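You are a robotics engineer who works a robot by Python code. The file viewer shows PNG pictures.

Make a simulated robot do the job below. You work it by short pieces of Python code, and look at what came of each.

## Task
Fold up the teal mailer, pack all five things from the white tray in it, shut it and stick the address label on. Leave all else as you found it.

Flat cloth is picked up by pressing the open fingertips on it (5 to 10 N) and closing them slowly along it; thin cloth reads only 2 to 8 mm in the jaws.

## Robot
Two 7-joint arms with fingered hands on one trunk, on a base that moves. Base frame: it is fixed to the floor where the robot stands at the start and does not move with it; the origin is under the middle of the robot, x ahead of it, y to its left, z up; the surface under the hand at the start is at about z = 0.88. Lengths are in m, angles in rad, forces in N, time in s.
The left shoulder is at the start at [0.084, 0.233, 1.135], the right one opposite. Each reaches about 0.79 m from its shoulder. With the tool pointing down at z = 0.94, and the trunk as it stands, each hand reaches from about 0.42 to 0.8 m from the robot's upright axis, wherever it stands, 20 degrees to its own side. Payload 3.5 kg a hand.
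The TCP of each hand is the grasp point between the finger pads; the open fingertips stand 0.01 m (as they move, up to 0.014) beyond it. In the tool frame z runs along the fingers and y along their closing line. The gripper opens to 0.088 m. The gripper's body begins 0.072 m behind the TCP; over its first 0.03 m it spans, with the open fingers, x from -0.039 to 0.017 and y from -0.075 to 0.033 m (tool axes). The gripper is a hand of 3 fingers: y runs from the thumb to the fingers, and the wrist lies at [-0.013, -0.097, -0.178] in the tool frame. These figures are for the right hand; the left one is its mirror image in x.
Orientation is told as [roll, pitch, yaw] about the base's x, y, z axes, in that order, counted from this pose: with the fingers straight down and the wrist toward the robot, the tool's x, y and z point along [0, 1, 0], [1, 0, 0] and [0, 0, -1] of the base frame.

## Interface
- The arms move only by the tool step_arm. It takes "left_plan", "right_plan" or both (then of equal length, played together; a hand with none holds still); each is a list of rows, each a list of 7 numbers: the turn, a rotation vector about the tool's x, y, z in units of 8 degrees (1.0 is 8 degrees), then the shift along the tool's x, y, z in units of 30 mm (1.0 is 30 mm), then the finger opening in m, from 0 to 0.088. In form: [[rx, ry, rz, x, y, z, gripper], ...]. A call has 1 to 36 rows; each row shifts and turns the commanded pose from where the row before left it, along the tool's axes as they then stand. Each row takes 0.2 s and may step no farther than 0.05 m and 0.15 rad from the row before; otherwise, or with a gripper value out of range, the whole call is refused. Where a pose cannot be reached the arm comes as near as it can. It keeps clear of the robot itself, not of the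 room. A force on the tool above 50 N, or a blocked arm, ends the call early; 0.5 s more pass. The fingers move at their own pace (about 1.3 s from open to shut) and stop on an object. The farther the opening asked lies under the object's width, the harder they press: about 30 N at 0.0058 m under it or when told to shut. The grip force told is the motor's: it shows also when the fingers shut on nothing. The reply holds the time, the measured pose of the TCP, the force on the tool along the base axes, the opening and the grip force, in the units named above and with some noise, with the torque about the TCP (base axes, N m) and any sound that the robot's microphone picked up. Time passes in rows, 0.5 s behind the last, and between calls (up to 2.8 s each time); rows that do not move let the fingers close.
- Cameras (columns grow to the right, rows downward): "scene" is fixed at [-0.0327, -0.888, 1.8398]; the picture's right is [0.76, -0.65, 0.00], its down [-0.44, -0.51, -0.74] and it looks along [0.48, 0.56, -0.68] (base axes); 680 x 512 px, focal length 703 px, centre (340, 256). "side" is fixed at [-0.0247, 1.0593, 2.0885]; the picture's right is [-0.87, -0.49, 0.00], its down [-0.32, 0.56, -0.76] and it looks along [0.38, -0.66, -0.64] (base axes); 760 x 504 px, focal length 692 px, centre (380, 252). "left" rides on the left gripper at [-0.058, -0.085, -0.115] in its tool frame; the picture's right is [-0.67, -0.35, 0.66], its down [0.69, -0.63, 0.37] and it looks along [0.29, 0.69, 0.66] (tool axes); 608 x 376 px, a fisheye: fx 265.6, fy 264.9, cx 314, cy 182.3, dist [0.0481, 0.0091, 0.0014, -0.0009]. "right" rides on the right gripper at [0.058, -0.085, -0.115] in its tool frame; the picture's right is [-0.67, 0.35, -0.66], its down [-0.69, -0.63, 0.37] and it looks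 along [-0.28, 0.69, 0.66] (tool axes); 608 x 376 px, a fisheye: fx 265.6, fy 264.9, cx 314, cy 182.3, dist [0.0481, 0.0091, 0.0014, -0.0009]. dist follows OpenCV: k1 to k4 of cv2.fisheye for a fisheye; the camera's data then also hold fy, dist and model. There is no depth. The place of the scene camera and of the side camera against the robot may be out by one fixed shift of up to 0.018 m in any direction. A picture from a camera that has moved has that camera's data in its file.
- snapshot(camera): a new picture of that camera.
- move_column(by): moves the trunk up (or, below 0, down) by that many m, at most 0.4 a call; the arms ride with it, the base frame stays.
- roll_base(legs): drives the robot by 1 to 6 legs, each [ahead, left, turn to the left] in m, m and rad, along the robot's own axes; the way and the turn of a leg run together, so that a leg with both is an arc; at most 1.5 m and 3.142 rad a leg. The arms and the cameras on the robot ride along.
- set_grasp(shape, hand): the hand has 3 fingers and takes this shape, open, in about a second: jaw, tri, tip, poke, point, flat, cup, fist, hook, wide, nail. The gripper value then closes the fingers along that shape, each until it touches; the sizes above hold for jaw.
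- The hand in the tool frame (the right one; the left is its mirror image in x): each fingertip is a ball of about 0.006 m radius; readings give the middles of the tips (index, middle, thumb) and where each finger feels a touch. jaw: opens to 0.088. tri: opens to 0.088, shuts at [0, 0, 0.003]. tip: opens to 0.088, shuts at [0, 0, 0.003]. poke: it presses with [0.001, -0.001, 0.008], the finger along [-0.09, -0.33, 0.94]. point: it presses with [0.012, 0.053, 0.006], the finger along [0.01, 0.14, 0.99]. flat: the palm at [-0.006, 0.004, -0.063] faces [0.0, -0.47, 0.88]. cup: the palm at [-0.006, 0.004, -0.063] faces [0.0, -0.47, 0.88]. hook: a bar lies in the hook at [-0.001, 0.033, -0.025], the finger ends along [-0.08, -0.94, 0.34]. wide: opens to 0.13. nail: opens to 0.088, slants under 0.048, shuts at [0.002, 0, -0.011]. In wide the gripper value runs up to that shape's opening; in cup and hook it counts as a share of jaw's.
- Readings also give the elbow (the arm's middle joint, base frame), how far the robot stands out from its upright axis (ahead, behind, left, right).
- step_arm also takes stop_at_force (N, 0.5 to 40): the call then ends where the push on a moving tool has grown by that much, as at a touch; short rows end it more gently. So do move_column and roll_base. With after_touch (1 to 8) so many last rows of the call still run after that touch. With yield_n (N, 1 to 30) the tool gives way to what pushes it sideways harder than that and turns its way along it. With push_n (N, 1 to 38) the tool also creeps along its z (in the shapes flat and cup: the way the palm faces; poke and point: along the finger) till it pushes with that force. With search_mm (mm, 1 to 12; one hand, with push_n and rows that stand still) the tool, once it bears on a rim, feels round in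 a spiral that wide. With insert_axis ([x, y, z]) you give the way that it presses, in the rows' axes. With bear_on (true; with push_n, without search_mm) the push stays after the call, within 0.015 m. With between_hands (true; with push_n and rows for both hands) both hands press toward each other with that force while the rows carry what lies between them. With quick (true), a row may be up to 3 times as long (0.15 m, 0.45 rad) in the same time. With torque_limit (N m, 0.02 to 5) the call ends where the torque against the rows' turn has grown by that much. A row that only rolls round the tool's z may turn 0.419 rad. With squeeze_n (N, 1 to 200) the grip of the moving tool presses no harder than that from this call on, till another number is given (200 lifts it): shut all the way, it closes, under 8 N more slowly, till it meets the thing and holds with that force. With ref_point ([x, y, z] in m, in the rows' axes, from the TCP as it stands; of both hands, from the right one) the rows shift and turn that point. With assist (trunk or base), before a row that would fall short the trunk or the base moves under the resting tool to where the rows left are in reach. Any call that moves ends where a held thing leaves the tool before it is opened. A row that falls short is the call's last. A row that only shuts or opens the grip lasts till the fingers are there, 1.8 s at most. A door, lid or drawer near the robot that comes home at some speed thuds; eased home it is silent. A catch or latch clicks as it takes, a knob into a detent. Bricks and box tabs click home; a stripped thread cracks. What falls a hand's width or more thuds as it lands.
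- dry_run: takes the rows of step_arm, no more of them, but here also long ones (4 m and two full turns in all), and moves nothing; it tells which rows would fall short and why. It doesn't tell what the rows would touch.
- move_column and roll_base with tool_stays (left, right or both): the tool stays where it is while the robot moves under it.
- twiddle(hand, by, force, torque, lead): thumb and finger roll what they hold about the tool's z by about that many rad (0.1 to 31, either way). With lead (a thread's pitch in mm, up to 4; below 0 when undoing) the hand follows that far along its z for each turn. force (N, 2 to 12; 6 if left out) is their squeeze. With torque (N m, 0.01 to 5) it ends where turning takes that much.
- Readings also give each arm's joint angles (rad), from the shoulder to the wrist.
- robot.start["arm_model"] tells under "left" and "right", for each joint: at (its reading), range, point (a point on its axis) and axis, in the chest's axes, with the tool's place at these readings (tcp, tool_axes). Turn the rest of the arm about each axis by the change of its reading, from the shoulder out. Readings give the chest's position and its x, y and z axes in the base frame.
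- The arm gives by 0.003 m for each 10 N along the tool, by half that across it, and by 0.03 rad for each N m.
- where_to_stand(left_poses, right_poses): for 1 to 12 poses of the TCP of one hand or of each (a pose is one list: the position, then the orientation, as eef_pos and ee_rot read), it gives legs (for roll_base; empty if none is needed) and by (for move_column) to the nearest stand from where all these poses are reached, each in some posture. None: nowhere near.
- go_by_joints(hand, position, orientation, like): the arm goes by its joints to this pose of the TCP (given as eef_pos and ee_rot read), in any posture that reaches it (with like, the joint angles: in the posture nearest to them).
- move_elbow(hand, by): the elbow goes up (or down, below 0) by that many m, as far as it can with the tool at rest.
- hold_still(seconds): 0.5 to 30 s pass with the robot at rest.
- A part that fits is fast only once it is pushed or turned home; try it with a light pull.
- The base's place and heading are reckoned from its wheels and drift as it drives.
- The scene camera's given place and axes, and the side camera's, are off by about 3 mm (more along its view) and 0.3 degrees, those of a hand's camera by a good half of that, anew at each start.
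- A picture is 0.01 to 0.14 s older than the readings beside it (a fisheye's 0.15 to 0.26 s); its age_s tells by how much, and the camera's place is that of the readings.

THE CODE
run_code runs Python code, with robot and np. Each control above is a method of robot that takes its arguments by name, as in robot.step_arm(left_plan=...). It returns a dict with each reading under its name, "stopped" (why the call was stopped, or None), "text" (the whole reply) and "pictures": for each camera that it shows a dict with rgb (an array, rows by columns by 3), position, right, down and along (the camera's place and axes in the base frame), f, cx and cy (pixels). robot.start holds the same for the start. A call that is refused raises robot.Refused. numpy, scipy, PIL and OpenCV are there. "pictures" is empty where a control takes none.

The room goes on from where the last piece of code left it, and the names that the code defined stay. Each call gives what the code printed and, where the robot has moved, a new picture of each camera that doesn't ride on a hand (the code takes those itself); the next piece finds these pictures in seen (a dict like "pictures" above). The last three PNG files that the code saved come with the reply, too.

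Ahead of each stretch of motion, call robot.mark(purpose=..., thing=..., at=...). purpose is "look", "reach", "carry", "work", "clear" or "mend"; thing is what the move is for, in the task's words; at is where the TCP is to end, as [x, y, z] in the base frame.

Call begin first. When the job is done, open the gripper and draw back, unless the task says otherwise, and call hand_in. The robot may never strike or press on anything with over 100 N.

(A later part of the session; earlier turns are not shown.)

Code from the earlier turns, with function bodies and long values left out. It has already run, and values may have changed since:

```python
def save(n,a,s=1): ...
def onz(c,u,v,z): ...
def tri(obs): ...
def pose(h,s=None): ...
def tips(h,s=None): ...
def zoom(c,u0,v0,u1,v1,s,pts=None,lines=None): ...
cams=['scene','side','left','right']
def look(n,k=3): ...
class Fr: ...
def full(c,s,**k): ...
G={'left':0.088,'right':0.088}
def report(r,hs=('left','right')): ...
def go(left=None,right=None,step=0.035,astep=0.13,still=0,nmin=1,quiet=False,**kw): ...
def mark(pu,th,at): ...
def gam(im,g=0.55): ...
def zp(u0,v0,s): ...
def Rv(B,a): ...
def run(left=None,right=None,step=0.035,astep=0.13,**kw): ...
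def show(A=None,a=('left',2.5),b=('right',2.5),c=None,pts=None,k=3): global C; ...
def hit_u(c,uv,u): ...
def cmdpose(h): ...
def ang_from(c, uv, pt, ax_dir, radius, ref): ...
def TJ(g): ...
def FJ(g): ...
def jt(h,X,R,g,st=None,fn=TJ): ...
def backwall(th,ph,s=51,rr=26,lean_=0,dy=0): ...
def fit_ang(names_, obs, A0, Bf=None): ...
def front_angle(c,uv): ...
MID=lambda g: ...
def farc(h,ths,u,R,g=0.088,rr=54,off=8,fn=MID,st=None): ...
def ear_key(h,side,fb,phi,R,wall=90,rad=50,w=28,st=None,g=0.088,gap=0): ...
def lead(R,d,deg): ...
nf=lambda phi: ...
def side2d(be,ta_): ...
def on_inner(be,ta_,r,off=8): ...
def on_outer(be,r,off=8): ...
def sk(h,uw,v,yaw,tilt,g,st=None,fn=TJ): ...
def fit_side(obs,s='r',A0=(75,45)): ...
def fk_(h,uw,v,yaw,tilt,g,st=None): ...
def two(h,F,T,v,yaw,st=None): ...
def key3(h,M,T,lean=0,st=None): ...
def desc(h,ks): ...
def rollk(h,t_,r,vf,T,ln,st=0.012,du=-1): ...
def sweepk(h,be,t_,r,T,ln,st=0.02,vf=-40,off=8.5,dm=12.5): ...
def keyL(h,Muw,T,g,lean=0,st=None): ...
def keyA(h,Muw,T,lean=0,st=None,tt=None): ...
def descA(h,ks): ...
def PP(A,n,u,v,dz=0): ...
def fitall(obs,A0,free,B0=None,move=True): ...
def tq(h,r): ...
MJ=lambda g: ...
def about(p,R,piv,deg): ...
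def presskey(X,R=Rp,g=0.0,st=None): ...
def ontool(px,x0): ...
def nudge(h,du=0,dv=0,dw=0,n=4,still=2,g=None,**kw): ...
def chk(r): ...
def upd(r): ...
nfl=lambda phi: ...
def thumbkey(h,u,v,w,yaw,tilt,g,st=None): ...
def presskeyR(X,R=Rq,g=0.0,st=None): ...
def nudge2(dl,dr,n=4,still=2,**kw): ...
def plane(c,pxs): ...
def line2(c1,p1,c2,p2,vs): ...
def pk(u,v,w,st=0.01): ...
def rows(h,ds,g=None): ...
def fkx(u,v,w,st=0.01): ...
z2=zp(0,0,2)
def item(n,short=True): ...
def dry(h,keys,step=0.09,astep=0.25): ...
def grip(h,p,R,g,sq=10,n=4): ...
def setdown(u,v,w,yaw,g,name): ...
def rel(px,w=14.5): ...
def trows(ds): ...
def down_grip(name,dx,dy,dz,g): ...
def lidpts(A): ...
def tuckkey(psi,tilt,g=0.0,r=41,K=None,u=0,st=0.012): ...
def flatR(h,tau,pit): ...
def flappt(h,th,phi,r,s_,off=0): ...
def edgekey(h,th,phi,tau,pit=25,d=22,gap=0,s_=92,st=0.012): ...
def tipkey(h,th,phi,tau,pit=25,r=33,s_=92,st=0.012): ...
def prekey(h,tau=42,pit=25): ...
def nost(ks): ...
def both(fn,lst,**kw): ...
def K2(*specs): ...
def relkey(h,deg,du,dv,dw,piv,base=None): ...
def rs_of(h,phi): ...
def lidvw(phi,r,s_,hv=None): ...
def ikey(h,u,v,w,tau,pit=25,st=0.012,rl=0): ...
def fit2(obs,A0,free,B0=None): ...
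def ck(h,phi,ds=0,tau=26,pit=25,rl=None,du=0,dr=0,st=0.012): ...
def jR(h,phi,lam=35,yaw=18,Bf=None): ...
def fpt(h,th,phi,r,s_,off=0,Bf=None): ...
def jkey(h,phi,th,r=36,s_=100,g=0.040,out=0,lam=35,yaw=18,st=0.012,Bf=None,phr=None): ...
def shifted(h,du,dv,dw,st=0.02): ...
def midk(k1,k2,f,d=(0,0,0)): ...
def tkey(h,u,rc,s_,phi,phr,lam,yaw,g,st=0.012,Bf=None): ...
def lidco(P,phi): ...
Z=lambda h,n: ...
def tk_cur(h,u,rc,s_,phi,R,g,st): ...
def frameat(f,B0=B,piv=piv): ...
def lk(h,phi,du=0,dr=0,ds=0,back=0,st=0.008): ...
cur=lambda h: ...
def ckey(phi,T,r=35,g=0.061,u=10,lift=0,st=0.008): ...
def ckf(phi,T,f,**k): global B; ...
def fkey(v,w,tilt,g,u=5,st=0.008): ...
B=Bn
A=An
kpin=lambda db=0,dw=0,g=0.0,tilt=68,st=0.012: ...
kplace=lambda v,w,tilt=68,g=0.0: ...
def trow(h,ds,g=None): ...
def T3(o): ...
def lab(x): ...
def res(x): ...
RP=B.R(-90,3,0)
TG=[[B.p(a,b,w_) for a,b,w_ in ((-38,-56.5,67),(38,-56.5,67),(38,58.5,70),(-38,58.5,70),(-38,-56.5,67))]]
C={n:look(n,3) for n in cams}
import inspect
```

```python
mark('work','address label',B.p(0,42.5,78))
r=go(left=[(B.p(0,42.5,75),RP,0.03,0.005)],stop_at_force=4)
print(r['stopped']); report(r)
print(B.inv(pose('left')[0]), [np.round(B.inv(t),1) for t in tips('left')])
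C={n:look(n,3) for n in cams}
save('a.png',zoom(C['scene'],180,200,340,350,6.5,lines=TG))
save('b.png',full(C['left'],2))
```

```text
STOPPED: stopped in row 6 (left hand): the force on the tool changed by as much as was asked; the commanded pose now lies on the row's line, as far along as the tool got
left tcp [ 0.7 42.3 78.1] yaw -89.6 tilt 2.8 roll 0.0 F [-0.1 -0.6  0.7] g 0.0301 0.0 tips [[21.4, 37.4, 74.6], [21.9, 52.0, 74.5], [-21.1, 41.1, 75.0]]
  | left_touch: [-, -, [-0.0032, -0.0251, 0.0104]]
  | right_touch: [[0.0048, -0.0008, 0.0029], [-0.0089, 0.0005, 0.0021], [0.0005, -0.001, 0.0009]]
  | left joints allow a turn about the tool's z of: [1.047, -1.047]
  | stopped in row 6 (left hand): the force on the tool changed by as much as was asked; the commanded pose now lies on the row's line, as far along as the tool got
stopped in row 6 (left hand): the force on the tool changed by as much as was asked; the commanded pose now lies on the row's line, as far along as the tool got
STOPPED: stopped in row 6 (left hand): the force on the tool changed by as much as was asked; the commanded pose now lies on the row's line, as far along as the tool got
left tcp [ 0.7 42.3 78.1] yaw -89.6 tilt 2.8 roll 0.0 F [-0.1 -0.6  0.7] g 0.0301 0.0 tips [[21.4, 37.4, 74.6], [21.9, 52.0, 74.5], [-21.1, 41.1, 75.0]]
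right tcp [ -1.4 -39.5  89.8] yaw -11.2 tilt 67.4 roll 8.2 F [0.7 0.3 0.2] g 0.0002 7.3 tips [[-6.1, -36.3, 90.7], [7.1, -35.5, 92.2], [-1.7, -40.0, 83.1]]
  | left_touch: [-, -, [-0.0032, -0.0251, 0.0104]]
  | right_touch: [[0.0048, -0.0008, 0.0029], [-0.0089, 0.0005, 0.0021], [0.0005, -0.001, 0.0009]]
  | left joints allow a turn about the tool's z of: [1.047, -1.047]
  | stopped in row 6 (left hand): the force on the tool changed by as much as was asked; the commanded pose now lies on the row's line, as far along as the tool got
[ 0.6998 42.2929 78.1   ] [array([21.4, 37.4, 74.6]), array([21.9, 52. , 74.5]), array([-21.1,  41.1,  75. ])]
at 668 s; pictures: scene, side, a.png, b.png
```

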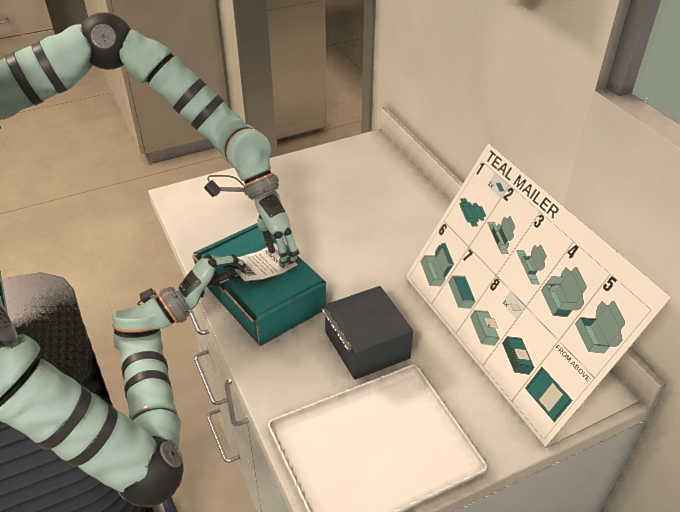

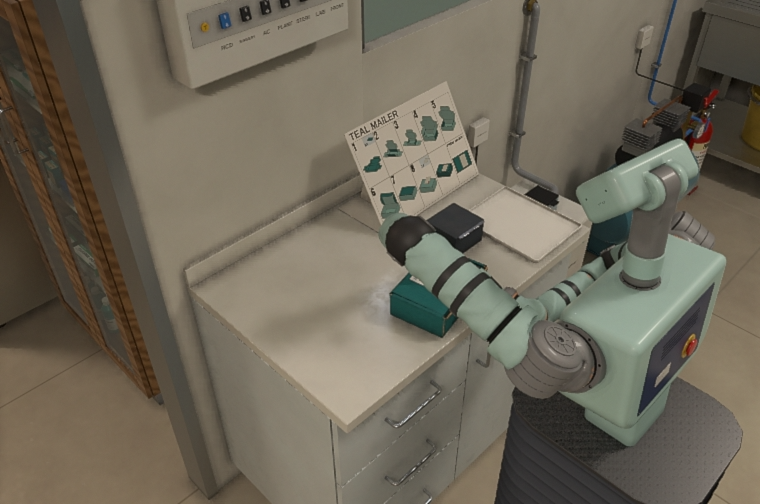

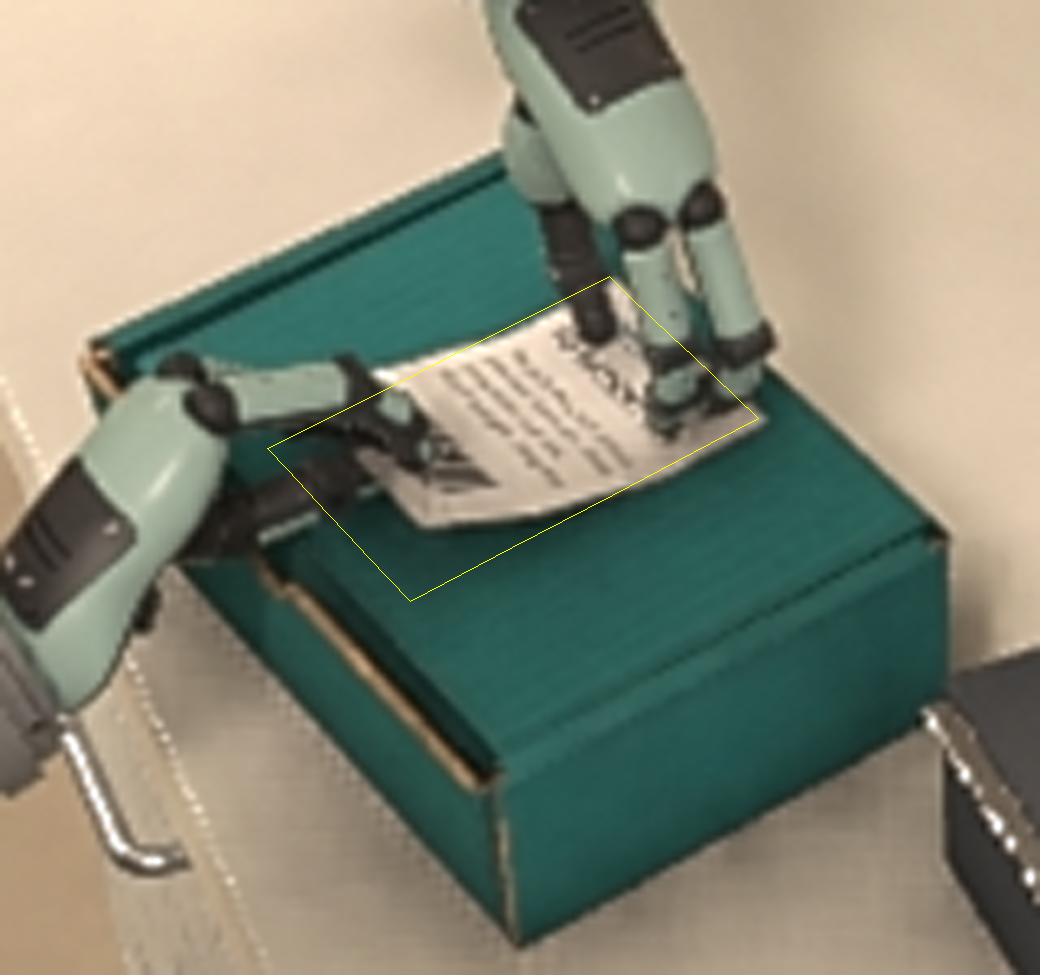

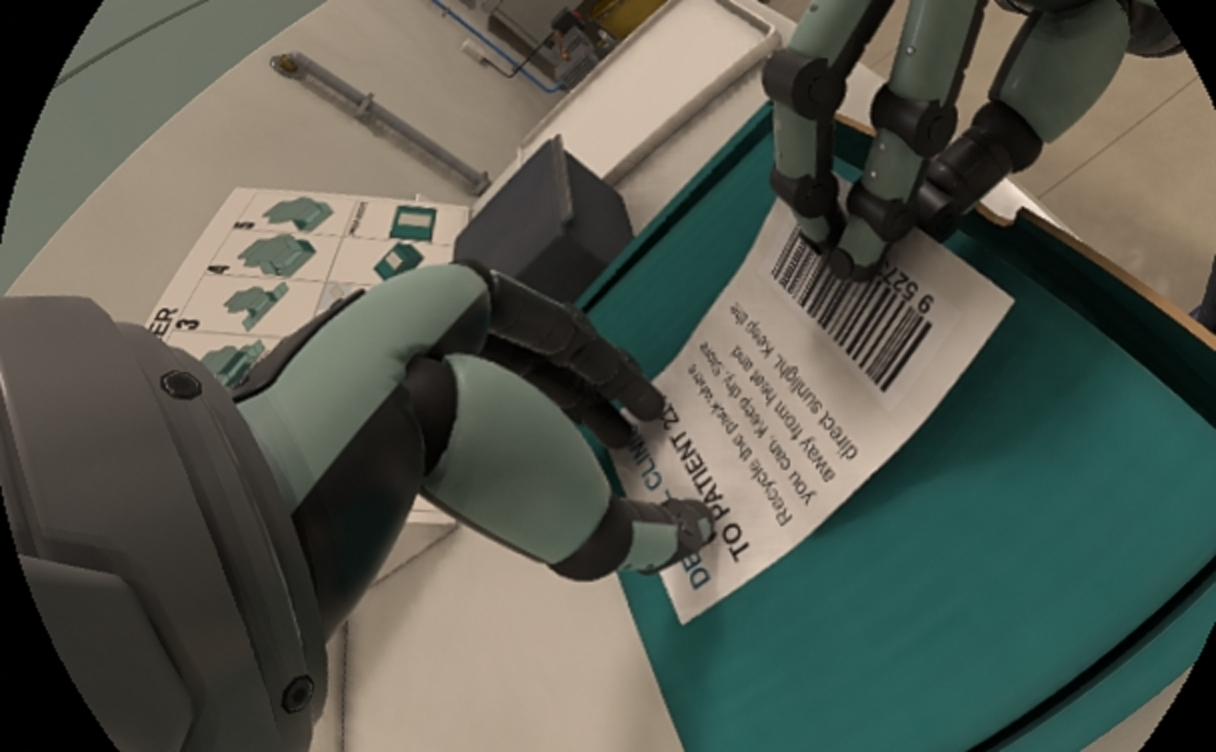

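```python
r=upd(robot.step_arm(left_plan=Z('left',6),push_n=8,bear_on=True))
report(r)
C={n:look(n,3) for n in cams}
save('a.png',zoom(C['scene'],180,200,340,350,6.5,lines=TG))
save('b.png',full(C['left'],2))
```

```text
left tcp [ 0.4 41.9 78. ] yaw -89.5 tilt 2.6 roll 0.1 F [-0.8  0.8  7.8] g 0.0294 0.0 tips [[21.2, 37.1, 74.4], [21.6, 51.6, 74.4], [-21.3, 40.7, 75.0]]
right tcp [ -1.4 -39.7  89.9] yaw -11.1 tilt 67.4 roll 8.2 F [0.9 0.8 0.1] g 0.0002 7.8 tips [[-6.1, -36.5, 90.8], [7.1, -35.7, 92.3], [-2.5, -39.8, 84.6]]
  | left_mean force: [0.62, 0.2, 7.36]
  | left_still pressing with: 8
  | left_touch: [-, -, [-0.0032, -0.0237, 0.0104]]
  | right_mean force: [0.96, -0.7, -0.32]
  | right_touch: [[0.0055, -0.0006, 0.0033], [-0.0088, -0.0001, 0.0028], [0.0008, -0.0001, 0.002]]
  | left joints allow a turn about the tool's z of: [1.047, -1.047]
at 670 s; pictures: scene, side, a.png, b.png
```

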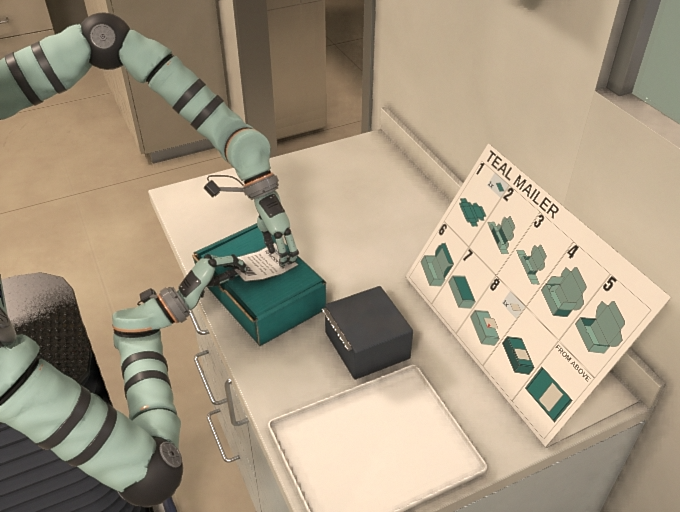

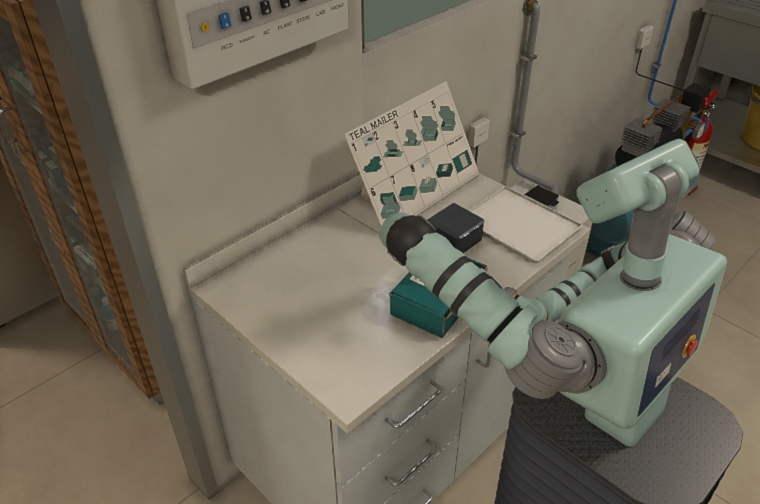

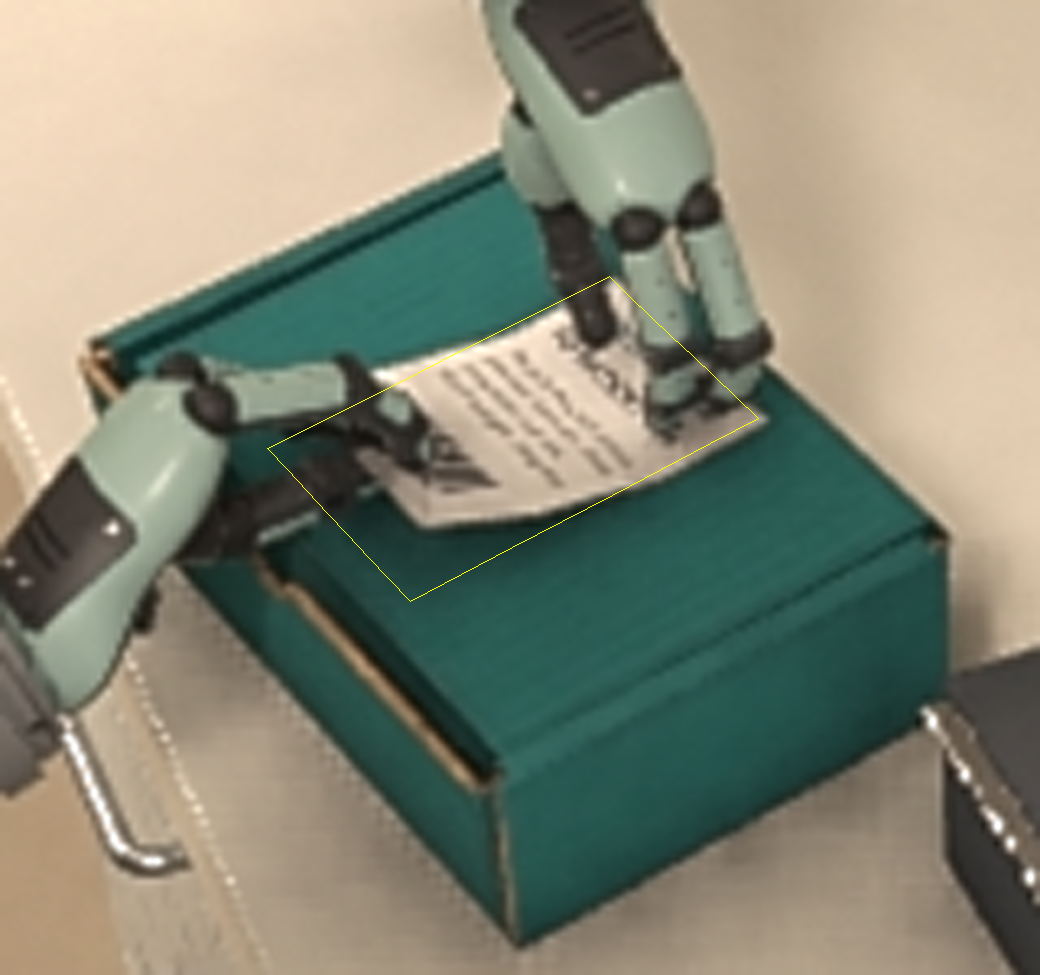

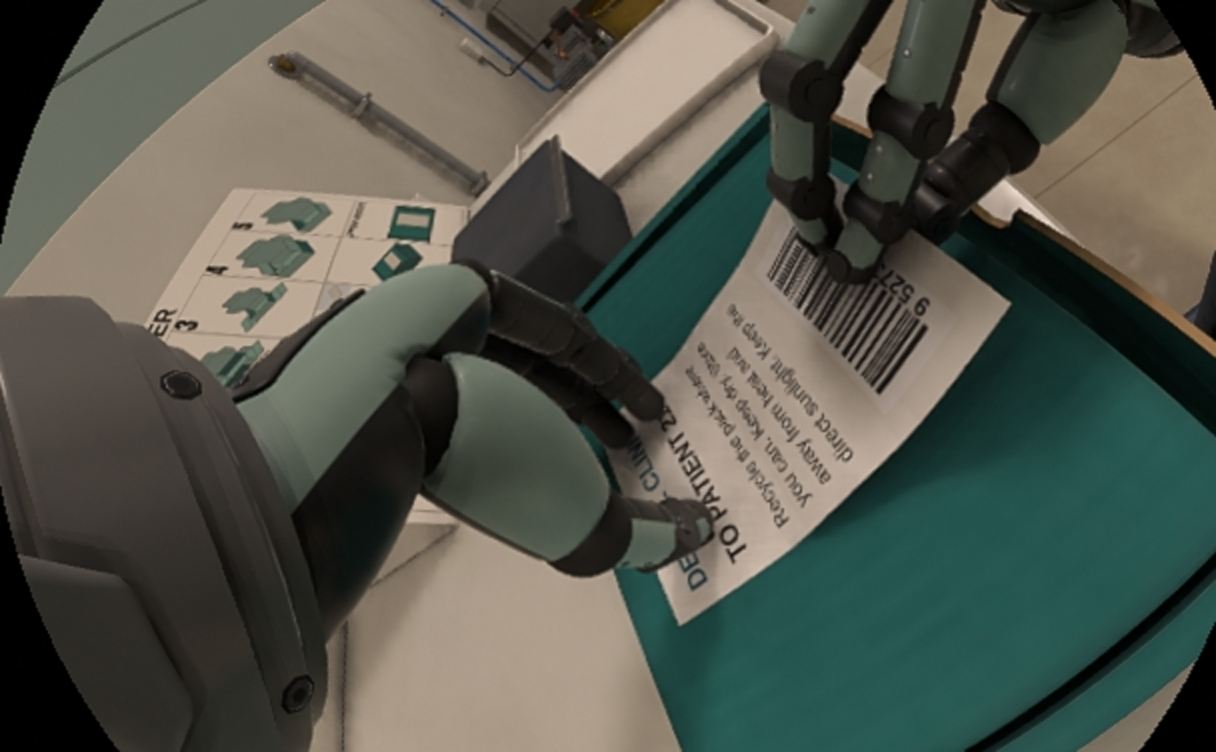

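```python
p,R=cmdpose('right')
print(B.inv(p))
k1=(B.p(-1.4,-39.7,93.5),R,0.012)
k2=(B.p(-1.4,-44,94.5),R,0.012,0.004)
k3=(B.p(0,-75,95),R,0.014,0.012)
k4=(B.p(5,-105,100),R,0.03,0.02)
print(dry('right',[k1,k2,k3,k4]))
```

```text
[ -1.369 -39.682  89.9  ]
every row is in reach
at 670 s; pictures: scene, side
```

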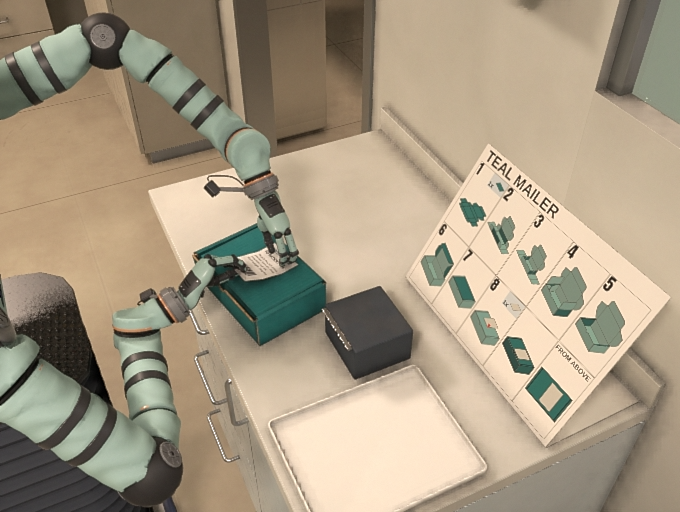

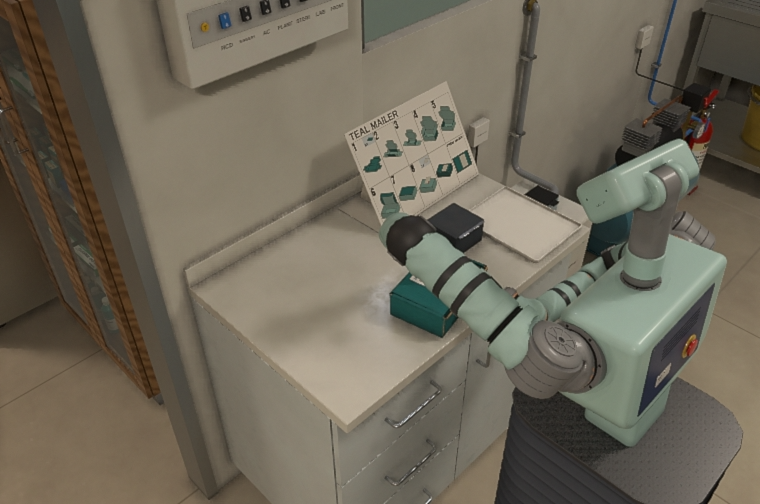

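```python
mark('clear','address label',B.p(5,-105,100))
r=go(right=[k1,k2,k3,k4])
report(r)
C={n:look(n,3) for n in cams}
save('a.png',zoom(C['scene'],180,200,340,350,6.5,lines=TG))
save('b.png',full(C['left'],2))
save('c.png',full(C['right'],2))
```

```text
right tcp [   4.6 -104.8   98.2] yaw -11.2 tilt 67.6 roll 8.4 F [ 0.  -0.3  0.4] g 0.031 0.1 tips [[1.0, -93.6, 116.8], [14.8, -94.4, 116.3], [3.5, -111.0, 74.0]]
  | left_still pressing with: 8
  | left_touch: [-, -, [-0.0021, -0.0247, 0.0109]]
  | right_touch: [-, -, [0.0005, -0.018, 0.0038]]
  | right joints allow a turn about the tool's z of: [1.396, -3.142]
left tcp [ 2.2 40.5 78.6] yaw -89.5 tilt 2.6 roll 0.0 F [ 1.7 -2.2  7.3] g 0.0302 0.0 tips [[23.0, 35.7, 75.0], [23.4, 50.2, 75.0], [-18.8, 41.3, 75.4]]
right tcp [   4.6 -104.8   98.2] yaw -11.2 tilt 67.6 roll 8.4 F [ 0.  -0.3  0.4] g 0.031 0.1 tips [[1.0, -93.6, 116.8], [14.8, -94.4, 116.3], [3.5, -111.0, 74.0]]
  | left_still pressing with: 8
  | left_touch: [-, -, [-0.0021, -0.0247, 0.0109]]
  | right_touch: [-, -, [0.0005, -0.018, 0.0038]]
  | right joints allow a turn about the tool's z of: [1.396, -3.142]
at 673 s; pictures: scene, side, a.png, b.png, c.png
```

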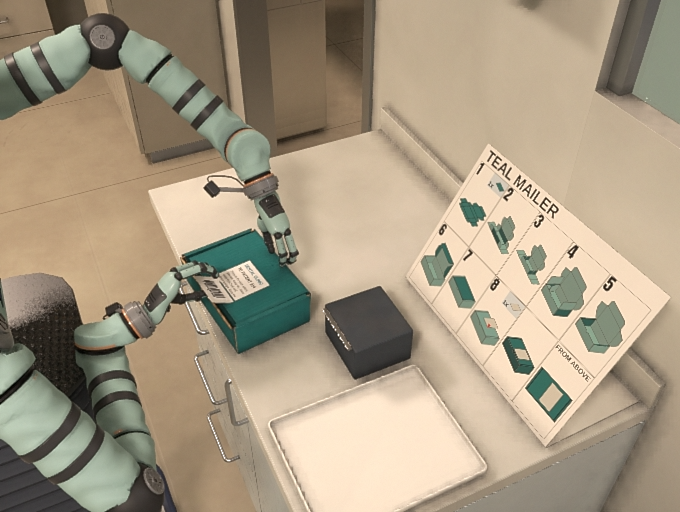

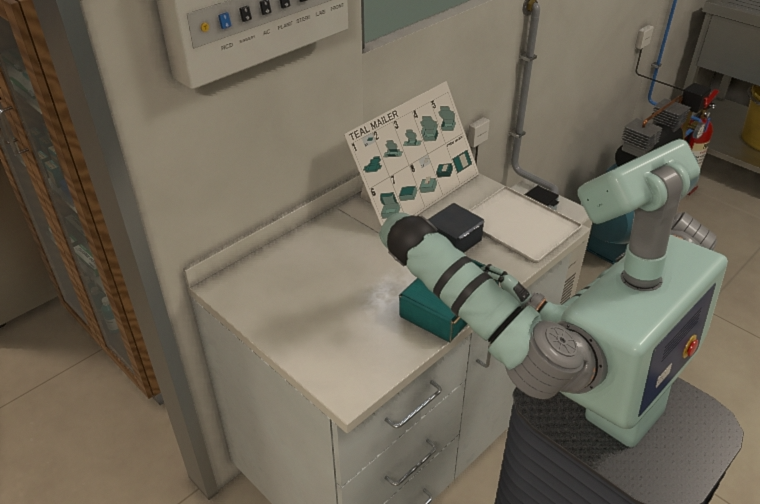

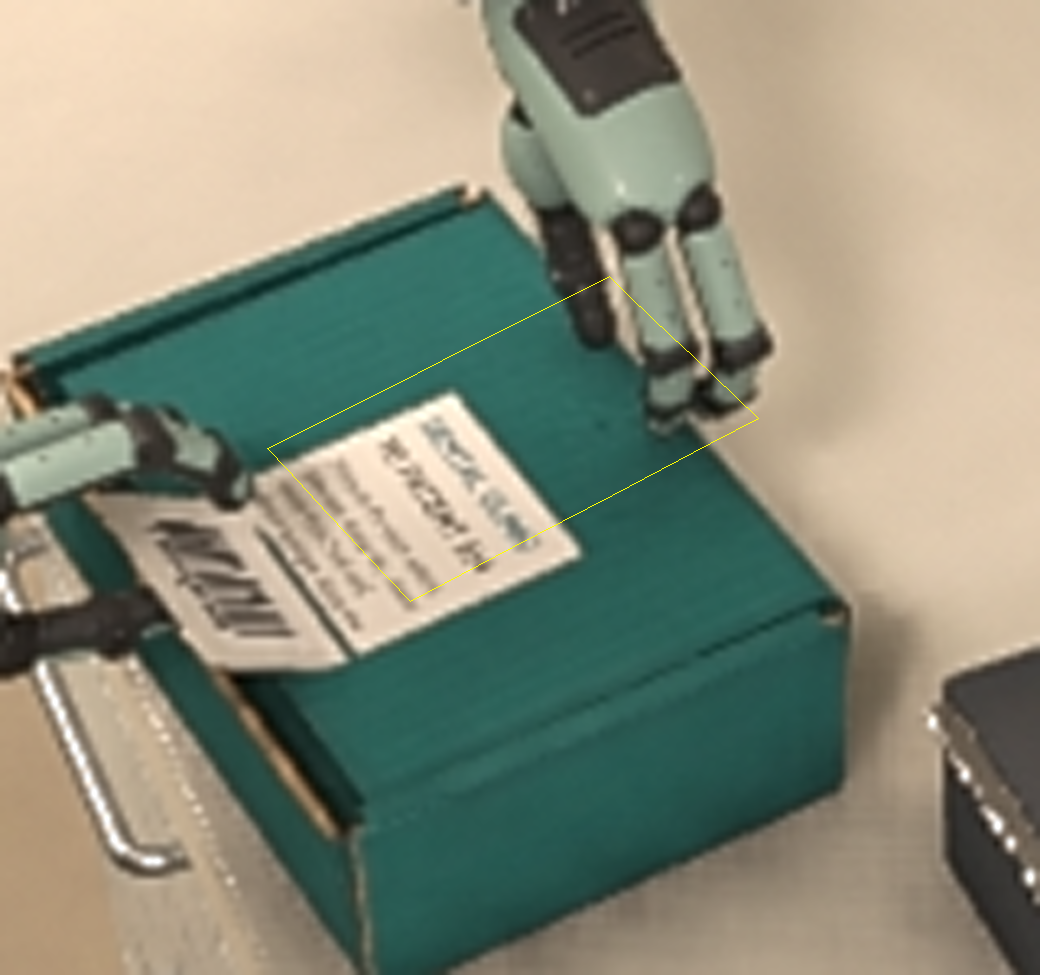

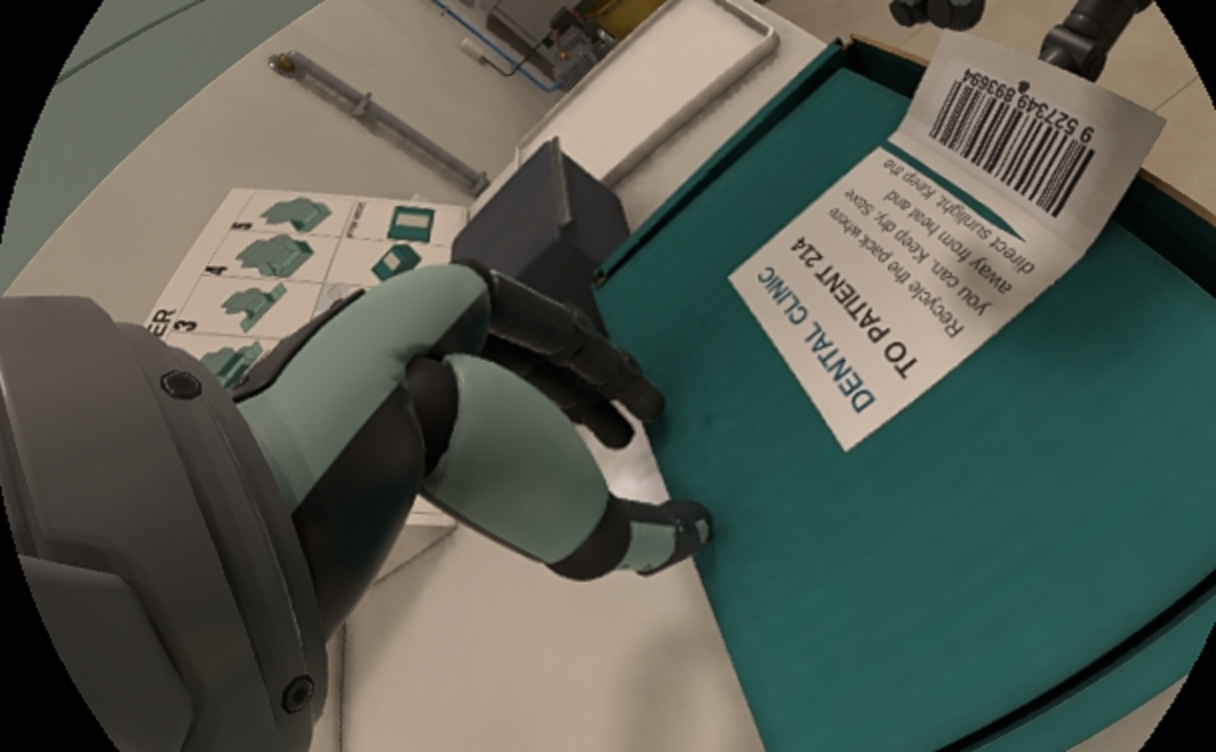

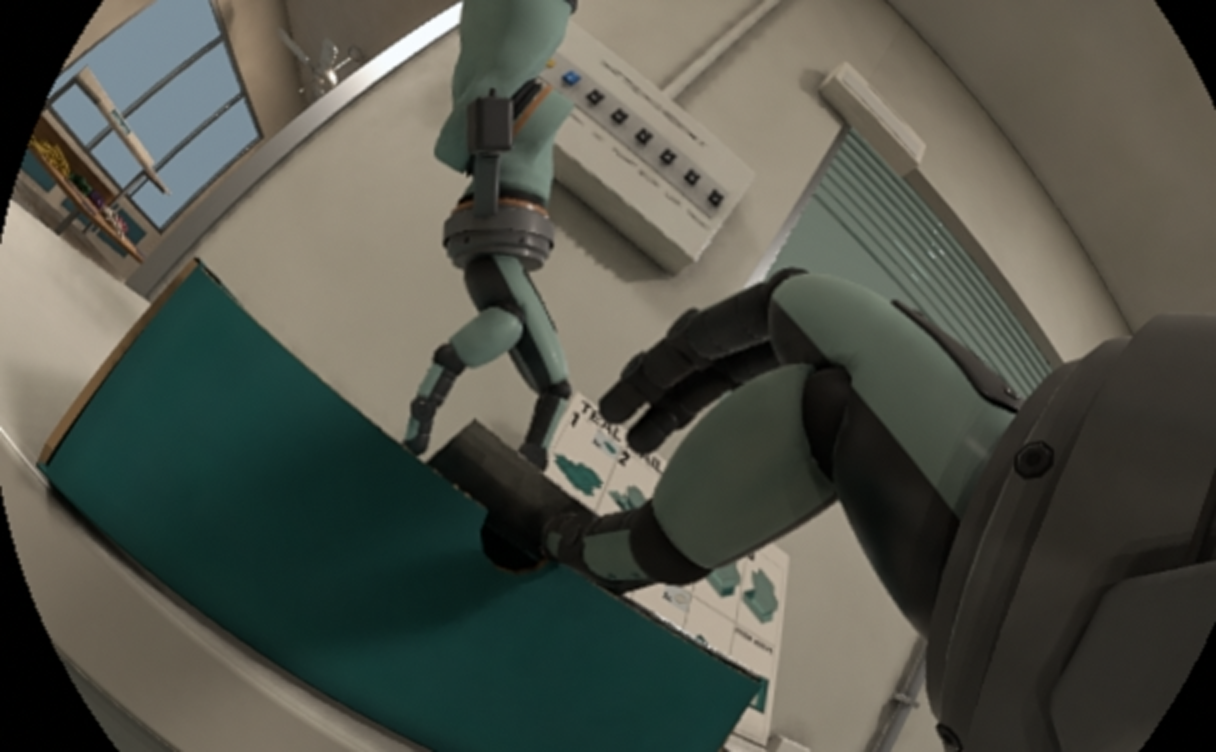

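```python
C={n:look(n,5) for n in cams}
save('a.png',zoom(C['scene'],160,210,330,360,7))
save('b.png',zoom(C['left'],340,0,608,240,4.5))
z=zoom(C['right'],180,170,360,320,6.5); save('c.png',gam(z,0.5))
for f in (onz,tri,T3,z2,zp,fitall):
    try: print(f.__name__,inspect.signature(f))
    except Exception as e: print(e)
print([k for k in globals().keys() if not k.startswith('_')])
```

```text
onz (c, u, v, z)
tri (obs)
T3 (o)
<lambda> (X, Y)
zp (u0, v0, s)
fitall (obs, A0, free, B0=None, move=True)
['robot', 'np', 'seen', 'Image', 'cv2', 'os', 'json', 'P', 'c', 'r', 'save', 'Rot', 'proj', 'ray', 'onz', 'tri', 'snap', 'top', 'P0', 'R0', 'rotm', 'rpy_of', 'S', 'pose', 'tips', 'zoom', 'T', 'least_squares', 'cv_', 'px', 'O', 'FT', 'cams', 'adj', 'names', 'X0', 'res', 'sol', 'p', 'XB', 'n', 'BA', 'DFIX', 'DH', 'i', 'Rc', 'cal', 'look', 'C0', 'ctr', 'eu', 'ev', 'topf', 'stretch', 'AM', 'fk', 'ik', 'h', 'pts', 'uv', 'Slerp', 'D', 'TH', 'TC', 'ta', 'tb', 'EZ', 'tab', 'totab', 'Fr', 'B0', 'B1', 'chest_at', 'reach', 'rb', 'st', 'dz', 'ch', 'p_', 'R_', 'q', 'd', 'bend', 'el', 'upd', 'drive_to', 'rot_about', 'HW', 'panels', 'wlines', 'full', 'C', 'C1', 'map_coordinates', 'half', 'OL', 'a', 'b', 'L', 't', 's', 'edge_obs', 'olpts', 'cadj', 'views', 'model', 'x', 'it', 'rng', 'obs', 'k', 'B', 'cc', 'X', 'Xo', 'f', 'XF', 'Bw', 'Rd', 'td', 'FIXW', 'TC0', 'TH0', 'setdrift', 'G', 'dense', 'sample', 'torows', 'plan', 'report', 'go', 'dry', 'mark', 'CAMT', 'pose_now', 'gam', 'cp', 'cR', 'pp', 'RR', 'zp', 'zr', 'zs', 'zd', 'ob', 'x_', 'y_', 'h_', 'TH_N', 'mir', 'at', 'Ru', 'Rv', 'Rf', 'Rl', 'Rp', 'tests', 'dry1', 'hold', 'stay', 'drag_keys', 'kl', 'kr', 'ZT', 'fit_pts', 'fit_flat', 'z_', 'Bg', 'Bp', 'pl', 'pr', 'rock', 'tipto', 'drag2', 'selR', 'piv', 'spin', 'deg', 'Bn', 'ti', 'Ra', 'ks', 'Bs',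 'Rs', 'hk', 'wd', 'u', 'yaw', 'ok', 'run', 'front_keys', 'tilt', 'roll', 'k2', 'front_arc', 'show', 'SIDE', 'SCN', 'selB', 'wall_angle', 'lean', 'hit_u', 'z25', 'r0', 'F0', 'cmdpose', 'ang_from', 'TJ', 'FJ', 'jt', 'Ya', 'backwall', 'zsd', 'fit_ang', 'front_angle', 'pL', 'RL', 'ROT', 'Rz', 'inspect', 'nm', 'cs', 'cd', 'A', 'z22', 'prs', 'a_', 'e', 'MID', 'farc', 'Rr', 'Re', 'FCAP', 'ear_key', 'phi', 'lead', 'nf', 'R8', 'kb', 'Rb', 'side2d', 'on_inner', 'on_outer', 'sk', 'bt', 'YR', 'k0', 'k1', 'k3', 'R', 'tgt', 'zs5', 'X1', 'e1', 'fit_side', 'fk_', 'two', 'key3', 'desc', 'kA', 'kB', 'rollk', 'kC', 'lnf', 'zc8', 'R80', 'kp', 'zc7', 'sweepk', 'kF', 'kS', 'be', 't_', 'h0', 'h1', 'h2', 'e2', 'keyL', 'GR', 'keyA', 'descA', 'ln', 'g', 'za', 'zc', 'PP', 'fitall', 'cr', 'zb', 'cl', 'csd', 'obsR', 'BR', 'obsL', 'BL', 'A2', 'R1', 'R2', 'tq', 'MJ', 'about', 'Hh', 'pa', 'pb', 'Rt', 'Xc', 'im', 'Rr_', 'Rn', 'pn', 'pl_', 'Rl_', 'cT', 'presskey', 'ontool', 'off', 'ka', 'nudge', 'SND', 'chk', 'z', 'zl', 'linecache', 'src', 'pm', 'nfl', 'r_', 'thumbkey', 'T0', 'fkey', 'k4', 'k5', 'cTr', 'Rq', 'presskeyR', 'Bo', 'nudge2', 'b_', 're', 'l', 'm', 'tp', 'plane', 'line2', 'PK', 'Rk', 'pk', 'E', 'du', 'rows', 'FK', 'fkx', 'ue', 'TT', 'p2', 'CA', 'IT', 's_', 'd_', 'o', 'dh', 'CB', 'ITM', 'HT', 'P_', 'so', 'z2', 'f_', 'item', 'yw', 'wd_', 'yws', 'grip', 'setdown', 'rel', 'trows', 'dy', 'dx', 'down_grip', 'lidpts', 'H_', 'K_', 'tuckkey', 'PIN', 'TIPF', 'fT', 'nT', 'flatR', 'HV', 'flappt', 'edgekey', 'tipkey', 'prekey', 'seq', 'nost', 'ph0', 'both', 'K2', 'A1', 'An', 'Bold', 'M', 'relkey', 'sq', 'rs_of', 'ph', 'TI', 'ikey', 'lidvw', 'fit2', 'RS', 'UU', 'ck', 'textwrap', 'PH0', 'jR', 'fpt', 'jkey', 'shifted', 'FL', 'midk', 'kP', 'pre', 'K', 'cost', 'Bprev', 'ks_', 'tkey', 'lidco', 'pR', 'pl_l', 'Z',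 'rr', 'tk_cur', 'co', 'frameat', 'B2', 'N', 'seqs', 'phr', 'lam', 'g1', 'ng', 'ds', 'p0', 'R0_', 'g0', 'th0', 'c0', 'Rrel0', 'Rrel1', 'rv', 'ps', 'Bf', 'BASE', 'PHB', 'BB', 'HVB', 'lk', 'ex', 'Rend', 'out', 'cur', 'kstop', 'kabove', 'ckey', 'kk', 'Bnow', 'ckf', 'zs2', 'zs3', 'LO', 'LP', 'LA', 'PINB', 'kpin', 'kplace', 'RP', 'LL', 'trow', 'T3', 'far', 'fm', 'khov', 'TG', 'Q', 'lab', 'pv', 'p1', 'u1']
at 673 s; pictures: a.png, b.png, c.png
```

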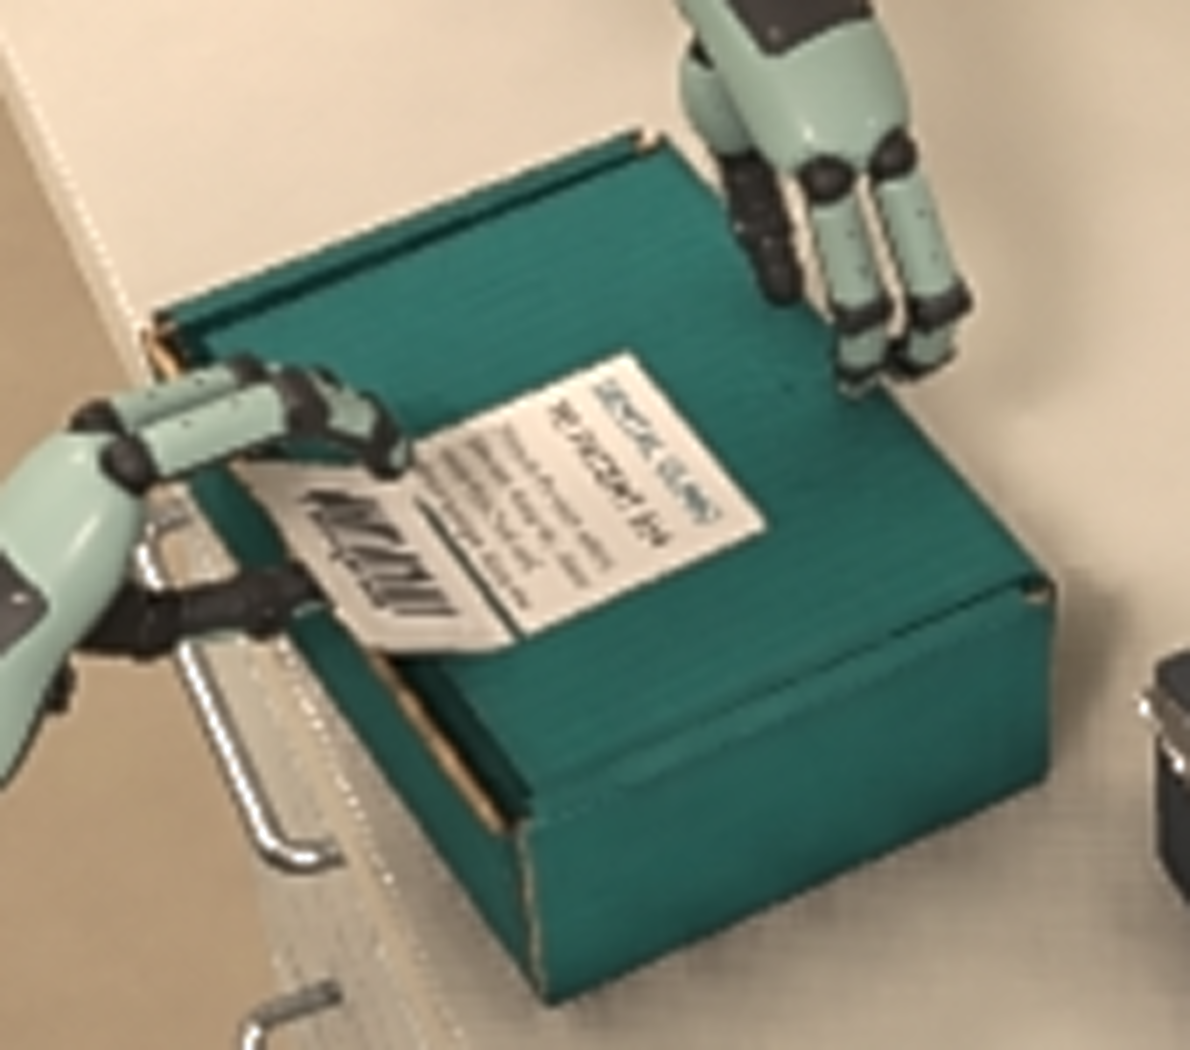

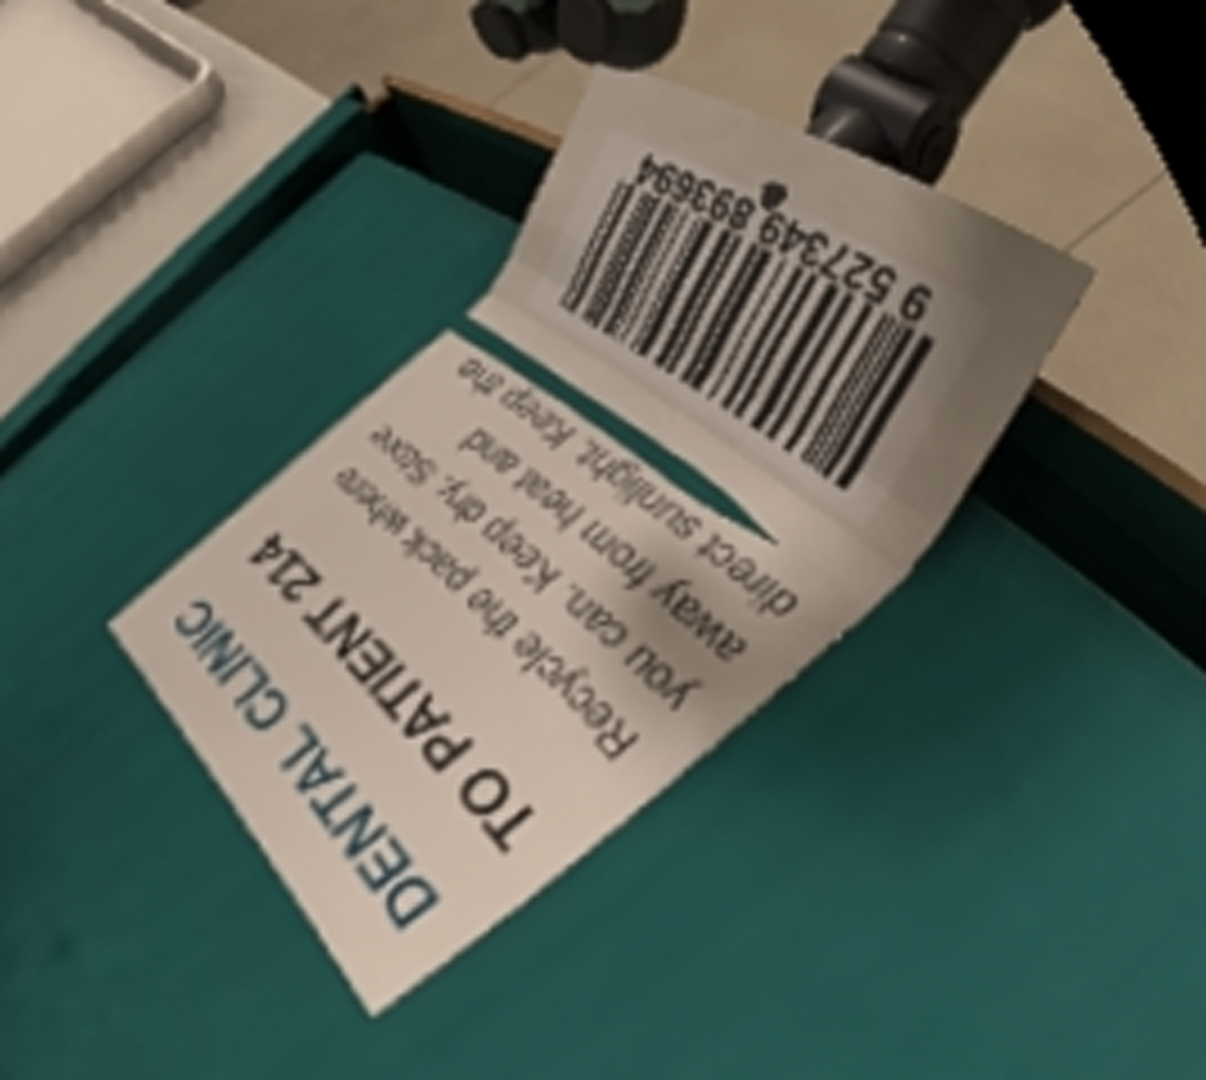

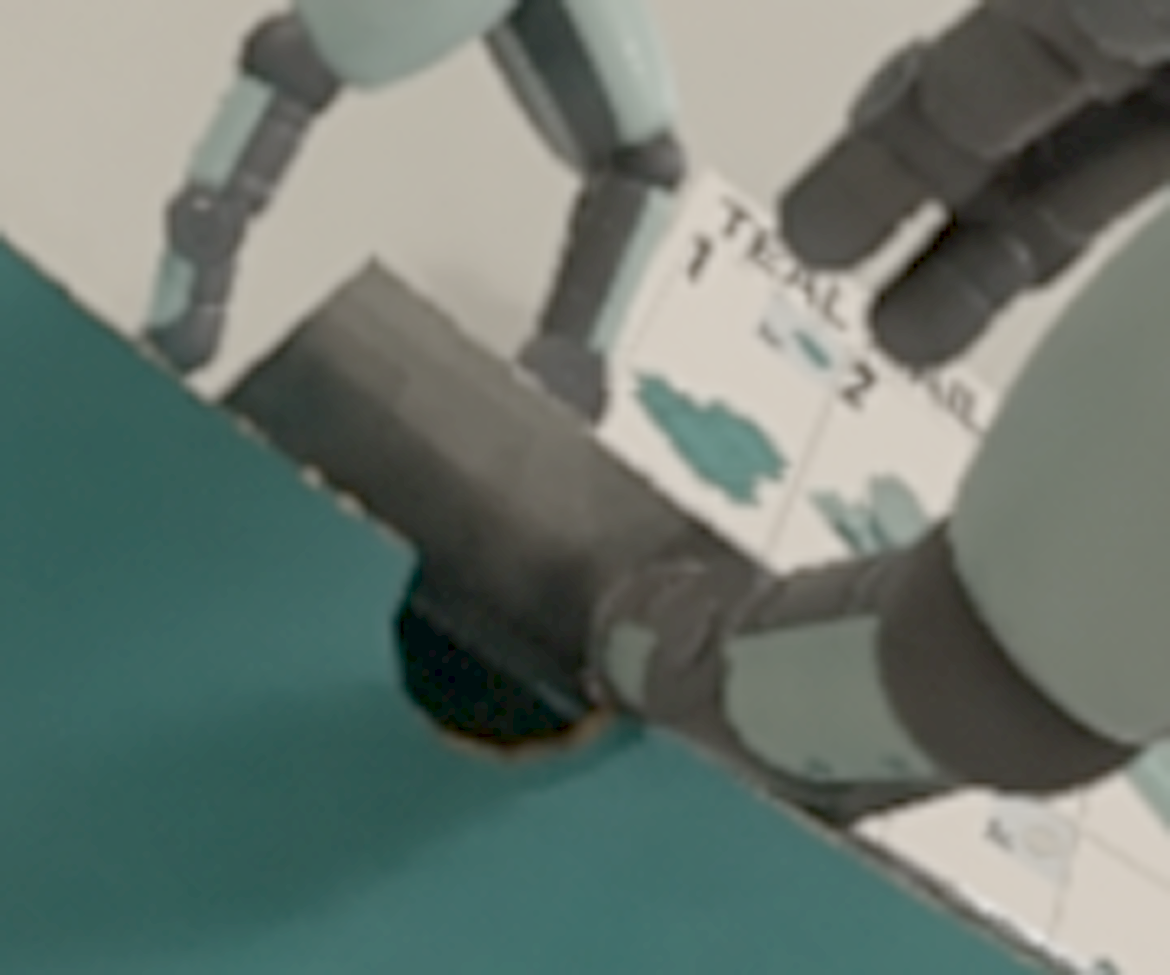

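```python
cs=C['scene']; cl=C['left']
def W(c,uv,w): 
    return B.inv(onz(c,uv[0],uv[1],B.p(0,0,w)[2]))
zo=zp(180,200,6.5); zn=zp(160,210,7)
print(zo(0,0),zn(0,0))
old=[((945,535),70),((519,945),0),((497,778),68),((514,148),70),((92,343),70)]
new=[((1052,583),70),((551,1003),0),((530,825),68),((637,132),70),((158,316),70)]
Xo_=np.array([W(cs,zo(*a),w) for a,w in old]); Xn_=np.array([W(cs,zn(*a),w) for a,w in new])
print(Xo_.round(1)); print(Xn_.round(1))
def rig(Xo,Xn):
    mo=Xo[:,:2].mean(0); mn=Xn[:,:2].mean(0)
    H=(Xo[:,:2]-mo).T@(Xn[:,:2]-mn); th=np.arctan2(H[0,1]-H[1,0],H[0,0]+H[1,1])
    Rm=np.array([[np.cos(th),-np.sin(th)],[np.sin(th),np.cos(th)]]); t=mn-Rm@mo
    return np.degrees(th),t,(Xo[:,:2]@Rm.T+t-Xn[:,:2])
th_,t_,e_=rig(Xo_,Xn_); print(th_,t_,e_.round(1))
zl_=zp(340,0,4.5)
print('label far corners scene',W(cs,zn(626,352),69.5).round(1),W(cs,zn(768,526),69.5).round(1),'kink',W(cs,zn(515,645),68.5).round(1))
print('left cam',W(cl,zl_(374,1019),69.5).round(1),W(cl,zl_(107,624),69.5).round(1),'kink',W(cl,zl_(468,316),68.5).round(1),W(cl,zl_(912,570),68.5).round(1))
cr=C['right']; zr_=zp(180,170,6.5)
for nm_,o in (('near left',[(cl,*zl_(1096,269)),(cs,*zn(232,461)),(cr,*zr_(375,258))]),('near right',[(cl,*zl_(597,66)),(cs,*zn(368,650))])):
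    try: print(nm_,T3(o))
    except Exception as e:
        print('err',e)
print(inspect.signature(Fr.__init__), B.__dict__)
```

```text
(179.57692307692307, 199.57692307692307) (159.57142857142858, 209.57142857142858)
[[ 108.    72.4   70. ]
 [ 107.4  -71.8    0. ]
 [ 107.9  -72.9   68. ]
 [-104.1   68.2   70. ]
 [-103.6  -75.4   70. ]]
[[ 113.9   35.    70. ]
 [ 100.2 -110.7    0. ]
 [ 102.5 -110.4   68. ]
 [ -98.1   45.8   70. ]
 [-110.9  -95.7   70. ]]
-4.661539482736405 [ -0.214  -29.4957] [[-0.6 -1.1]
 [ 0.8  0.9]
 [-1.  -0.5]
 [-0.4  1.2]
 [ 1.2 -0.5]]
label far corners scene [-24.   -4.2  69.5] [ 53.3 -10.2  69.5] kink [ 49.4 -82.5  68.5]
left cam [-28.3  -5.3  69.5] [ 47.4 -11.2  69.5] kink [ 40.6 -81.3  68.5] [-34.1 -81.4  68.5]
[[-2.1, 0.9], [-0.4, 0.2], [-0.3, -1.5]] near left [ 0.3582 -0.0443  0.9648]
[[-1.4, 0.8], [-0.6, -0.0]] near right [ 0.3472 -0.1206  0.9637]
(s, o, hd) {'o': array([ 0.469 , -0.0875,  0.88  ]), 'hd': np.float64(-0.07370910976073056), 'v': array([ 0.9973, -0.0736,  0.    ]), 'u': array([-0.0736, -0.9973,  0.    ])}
at 673 s; pictures: none, as the robot has not moved
```

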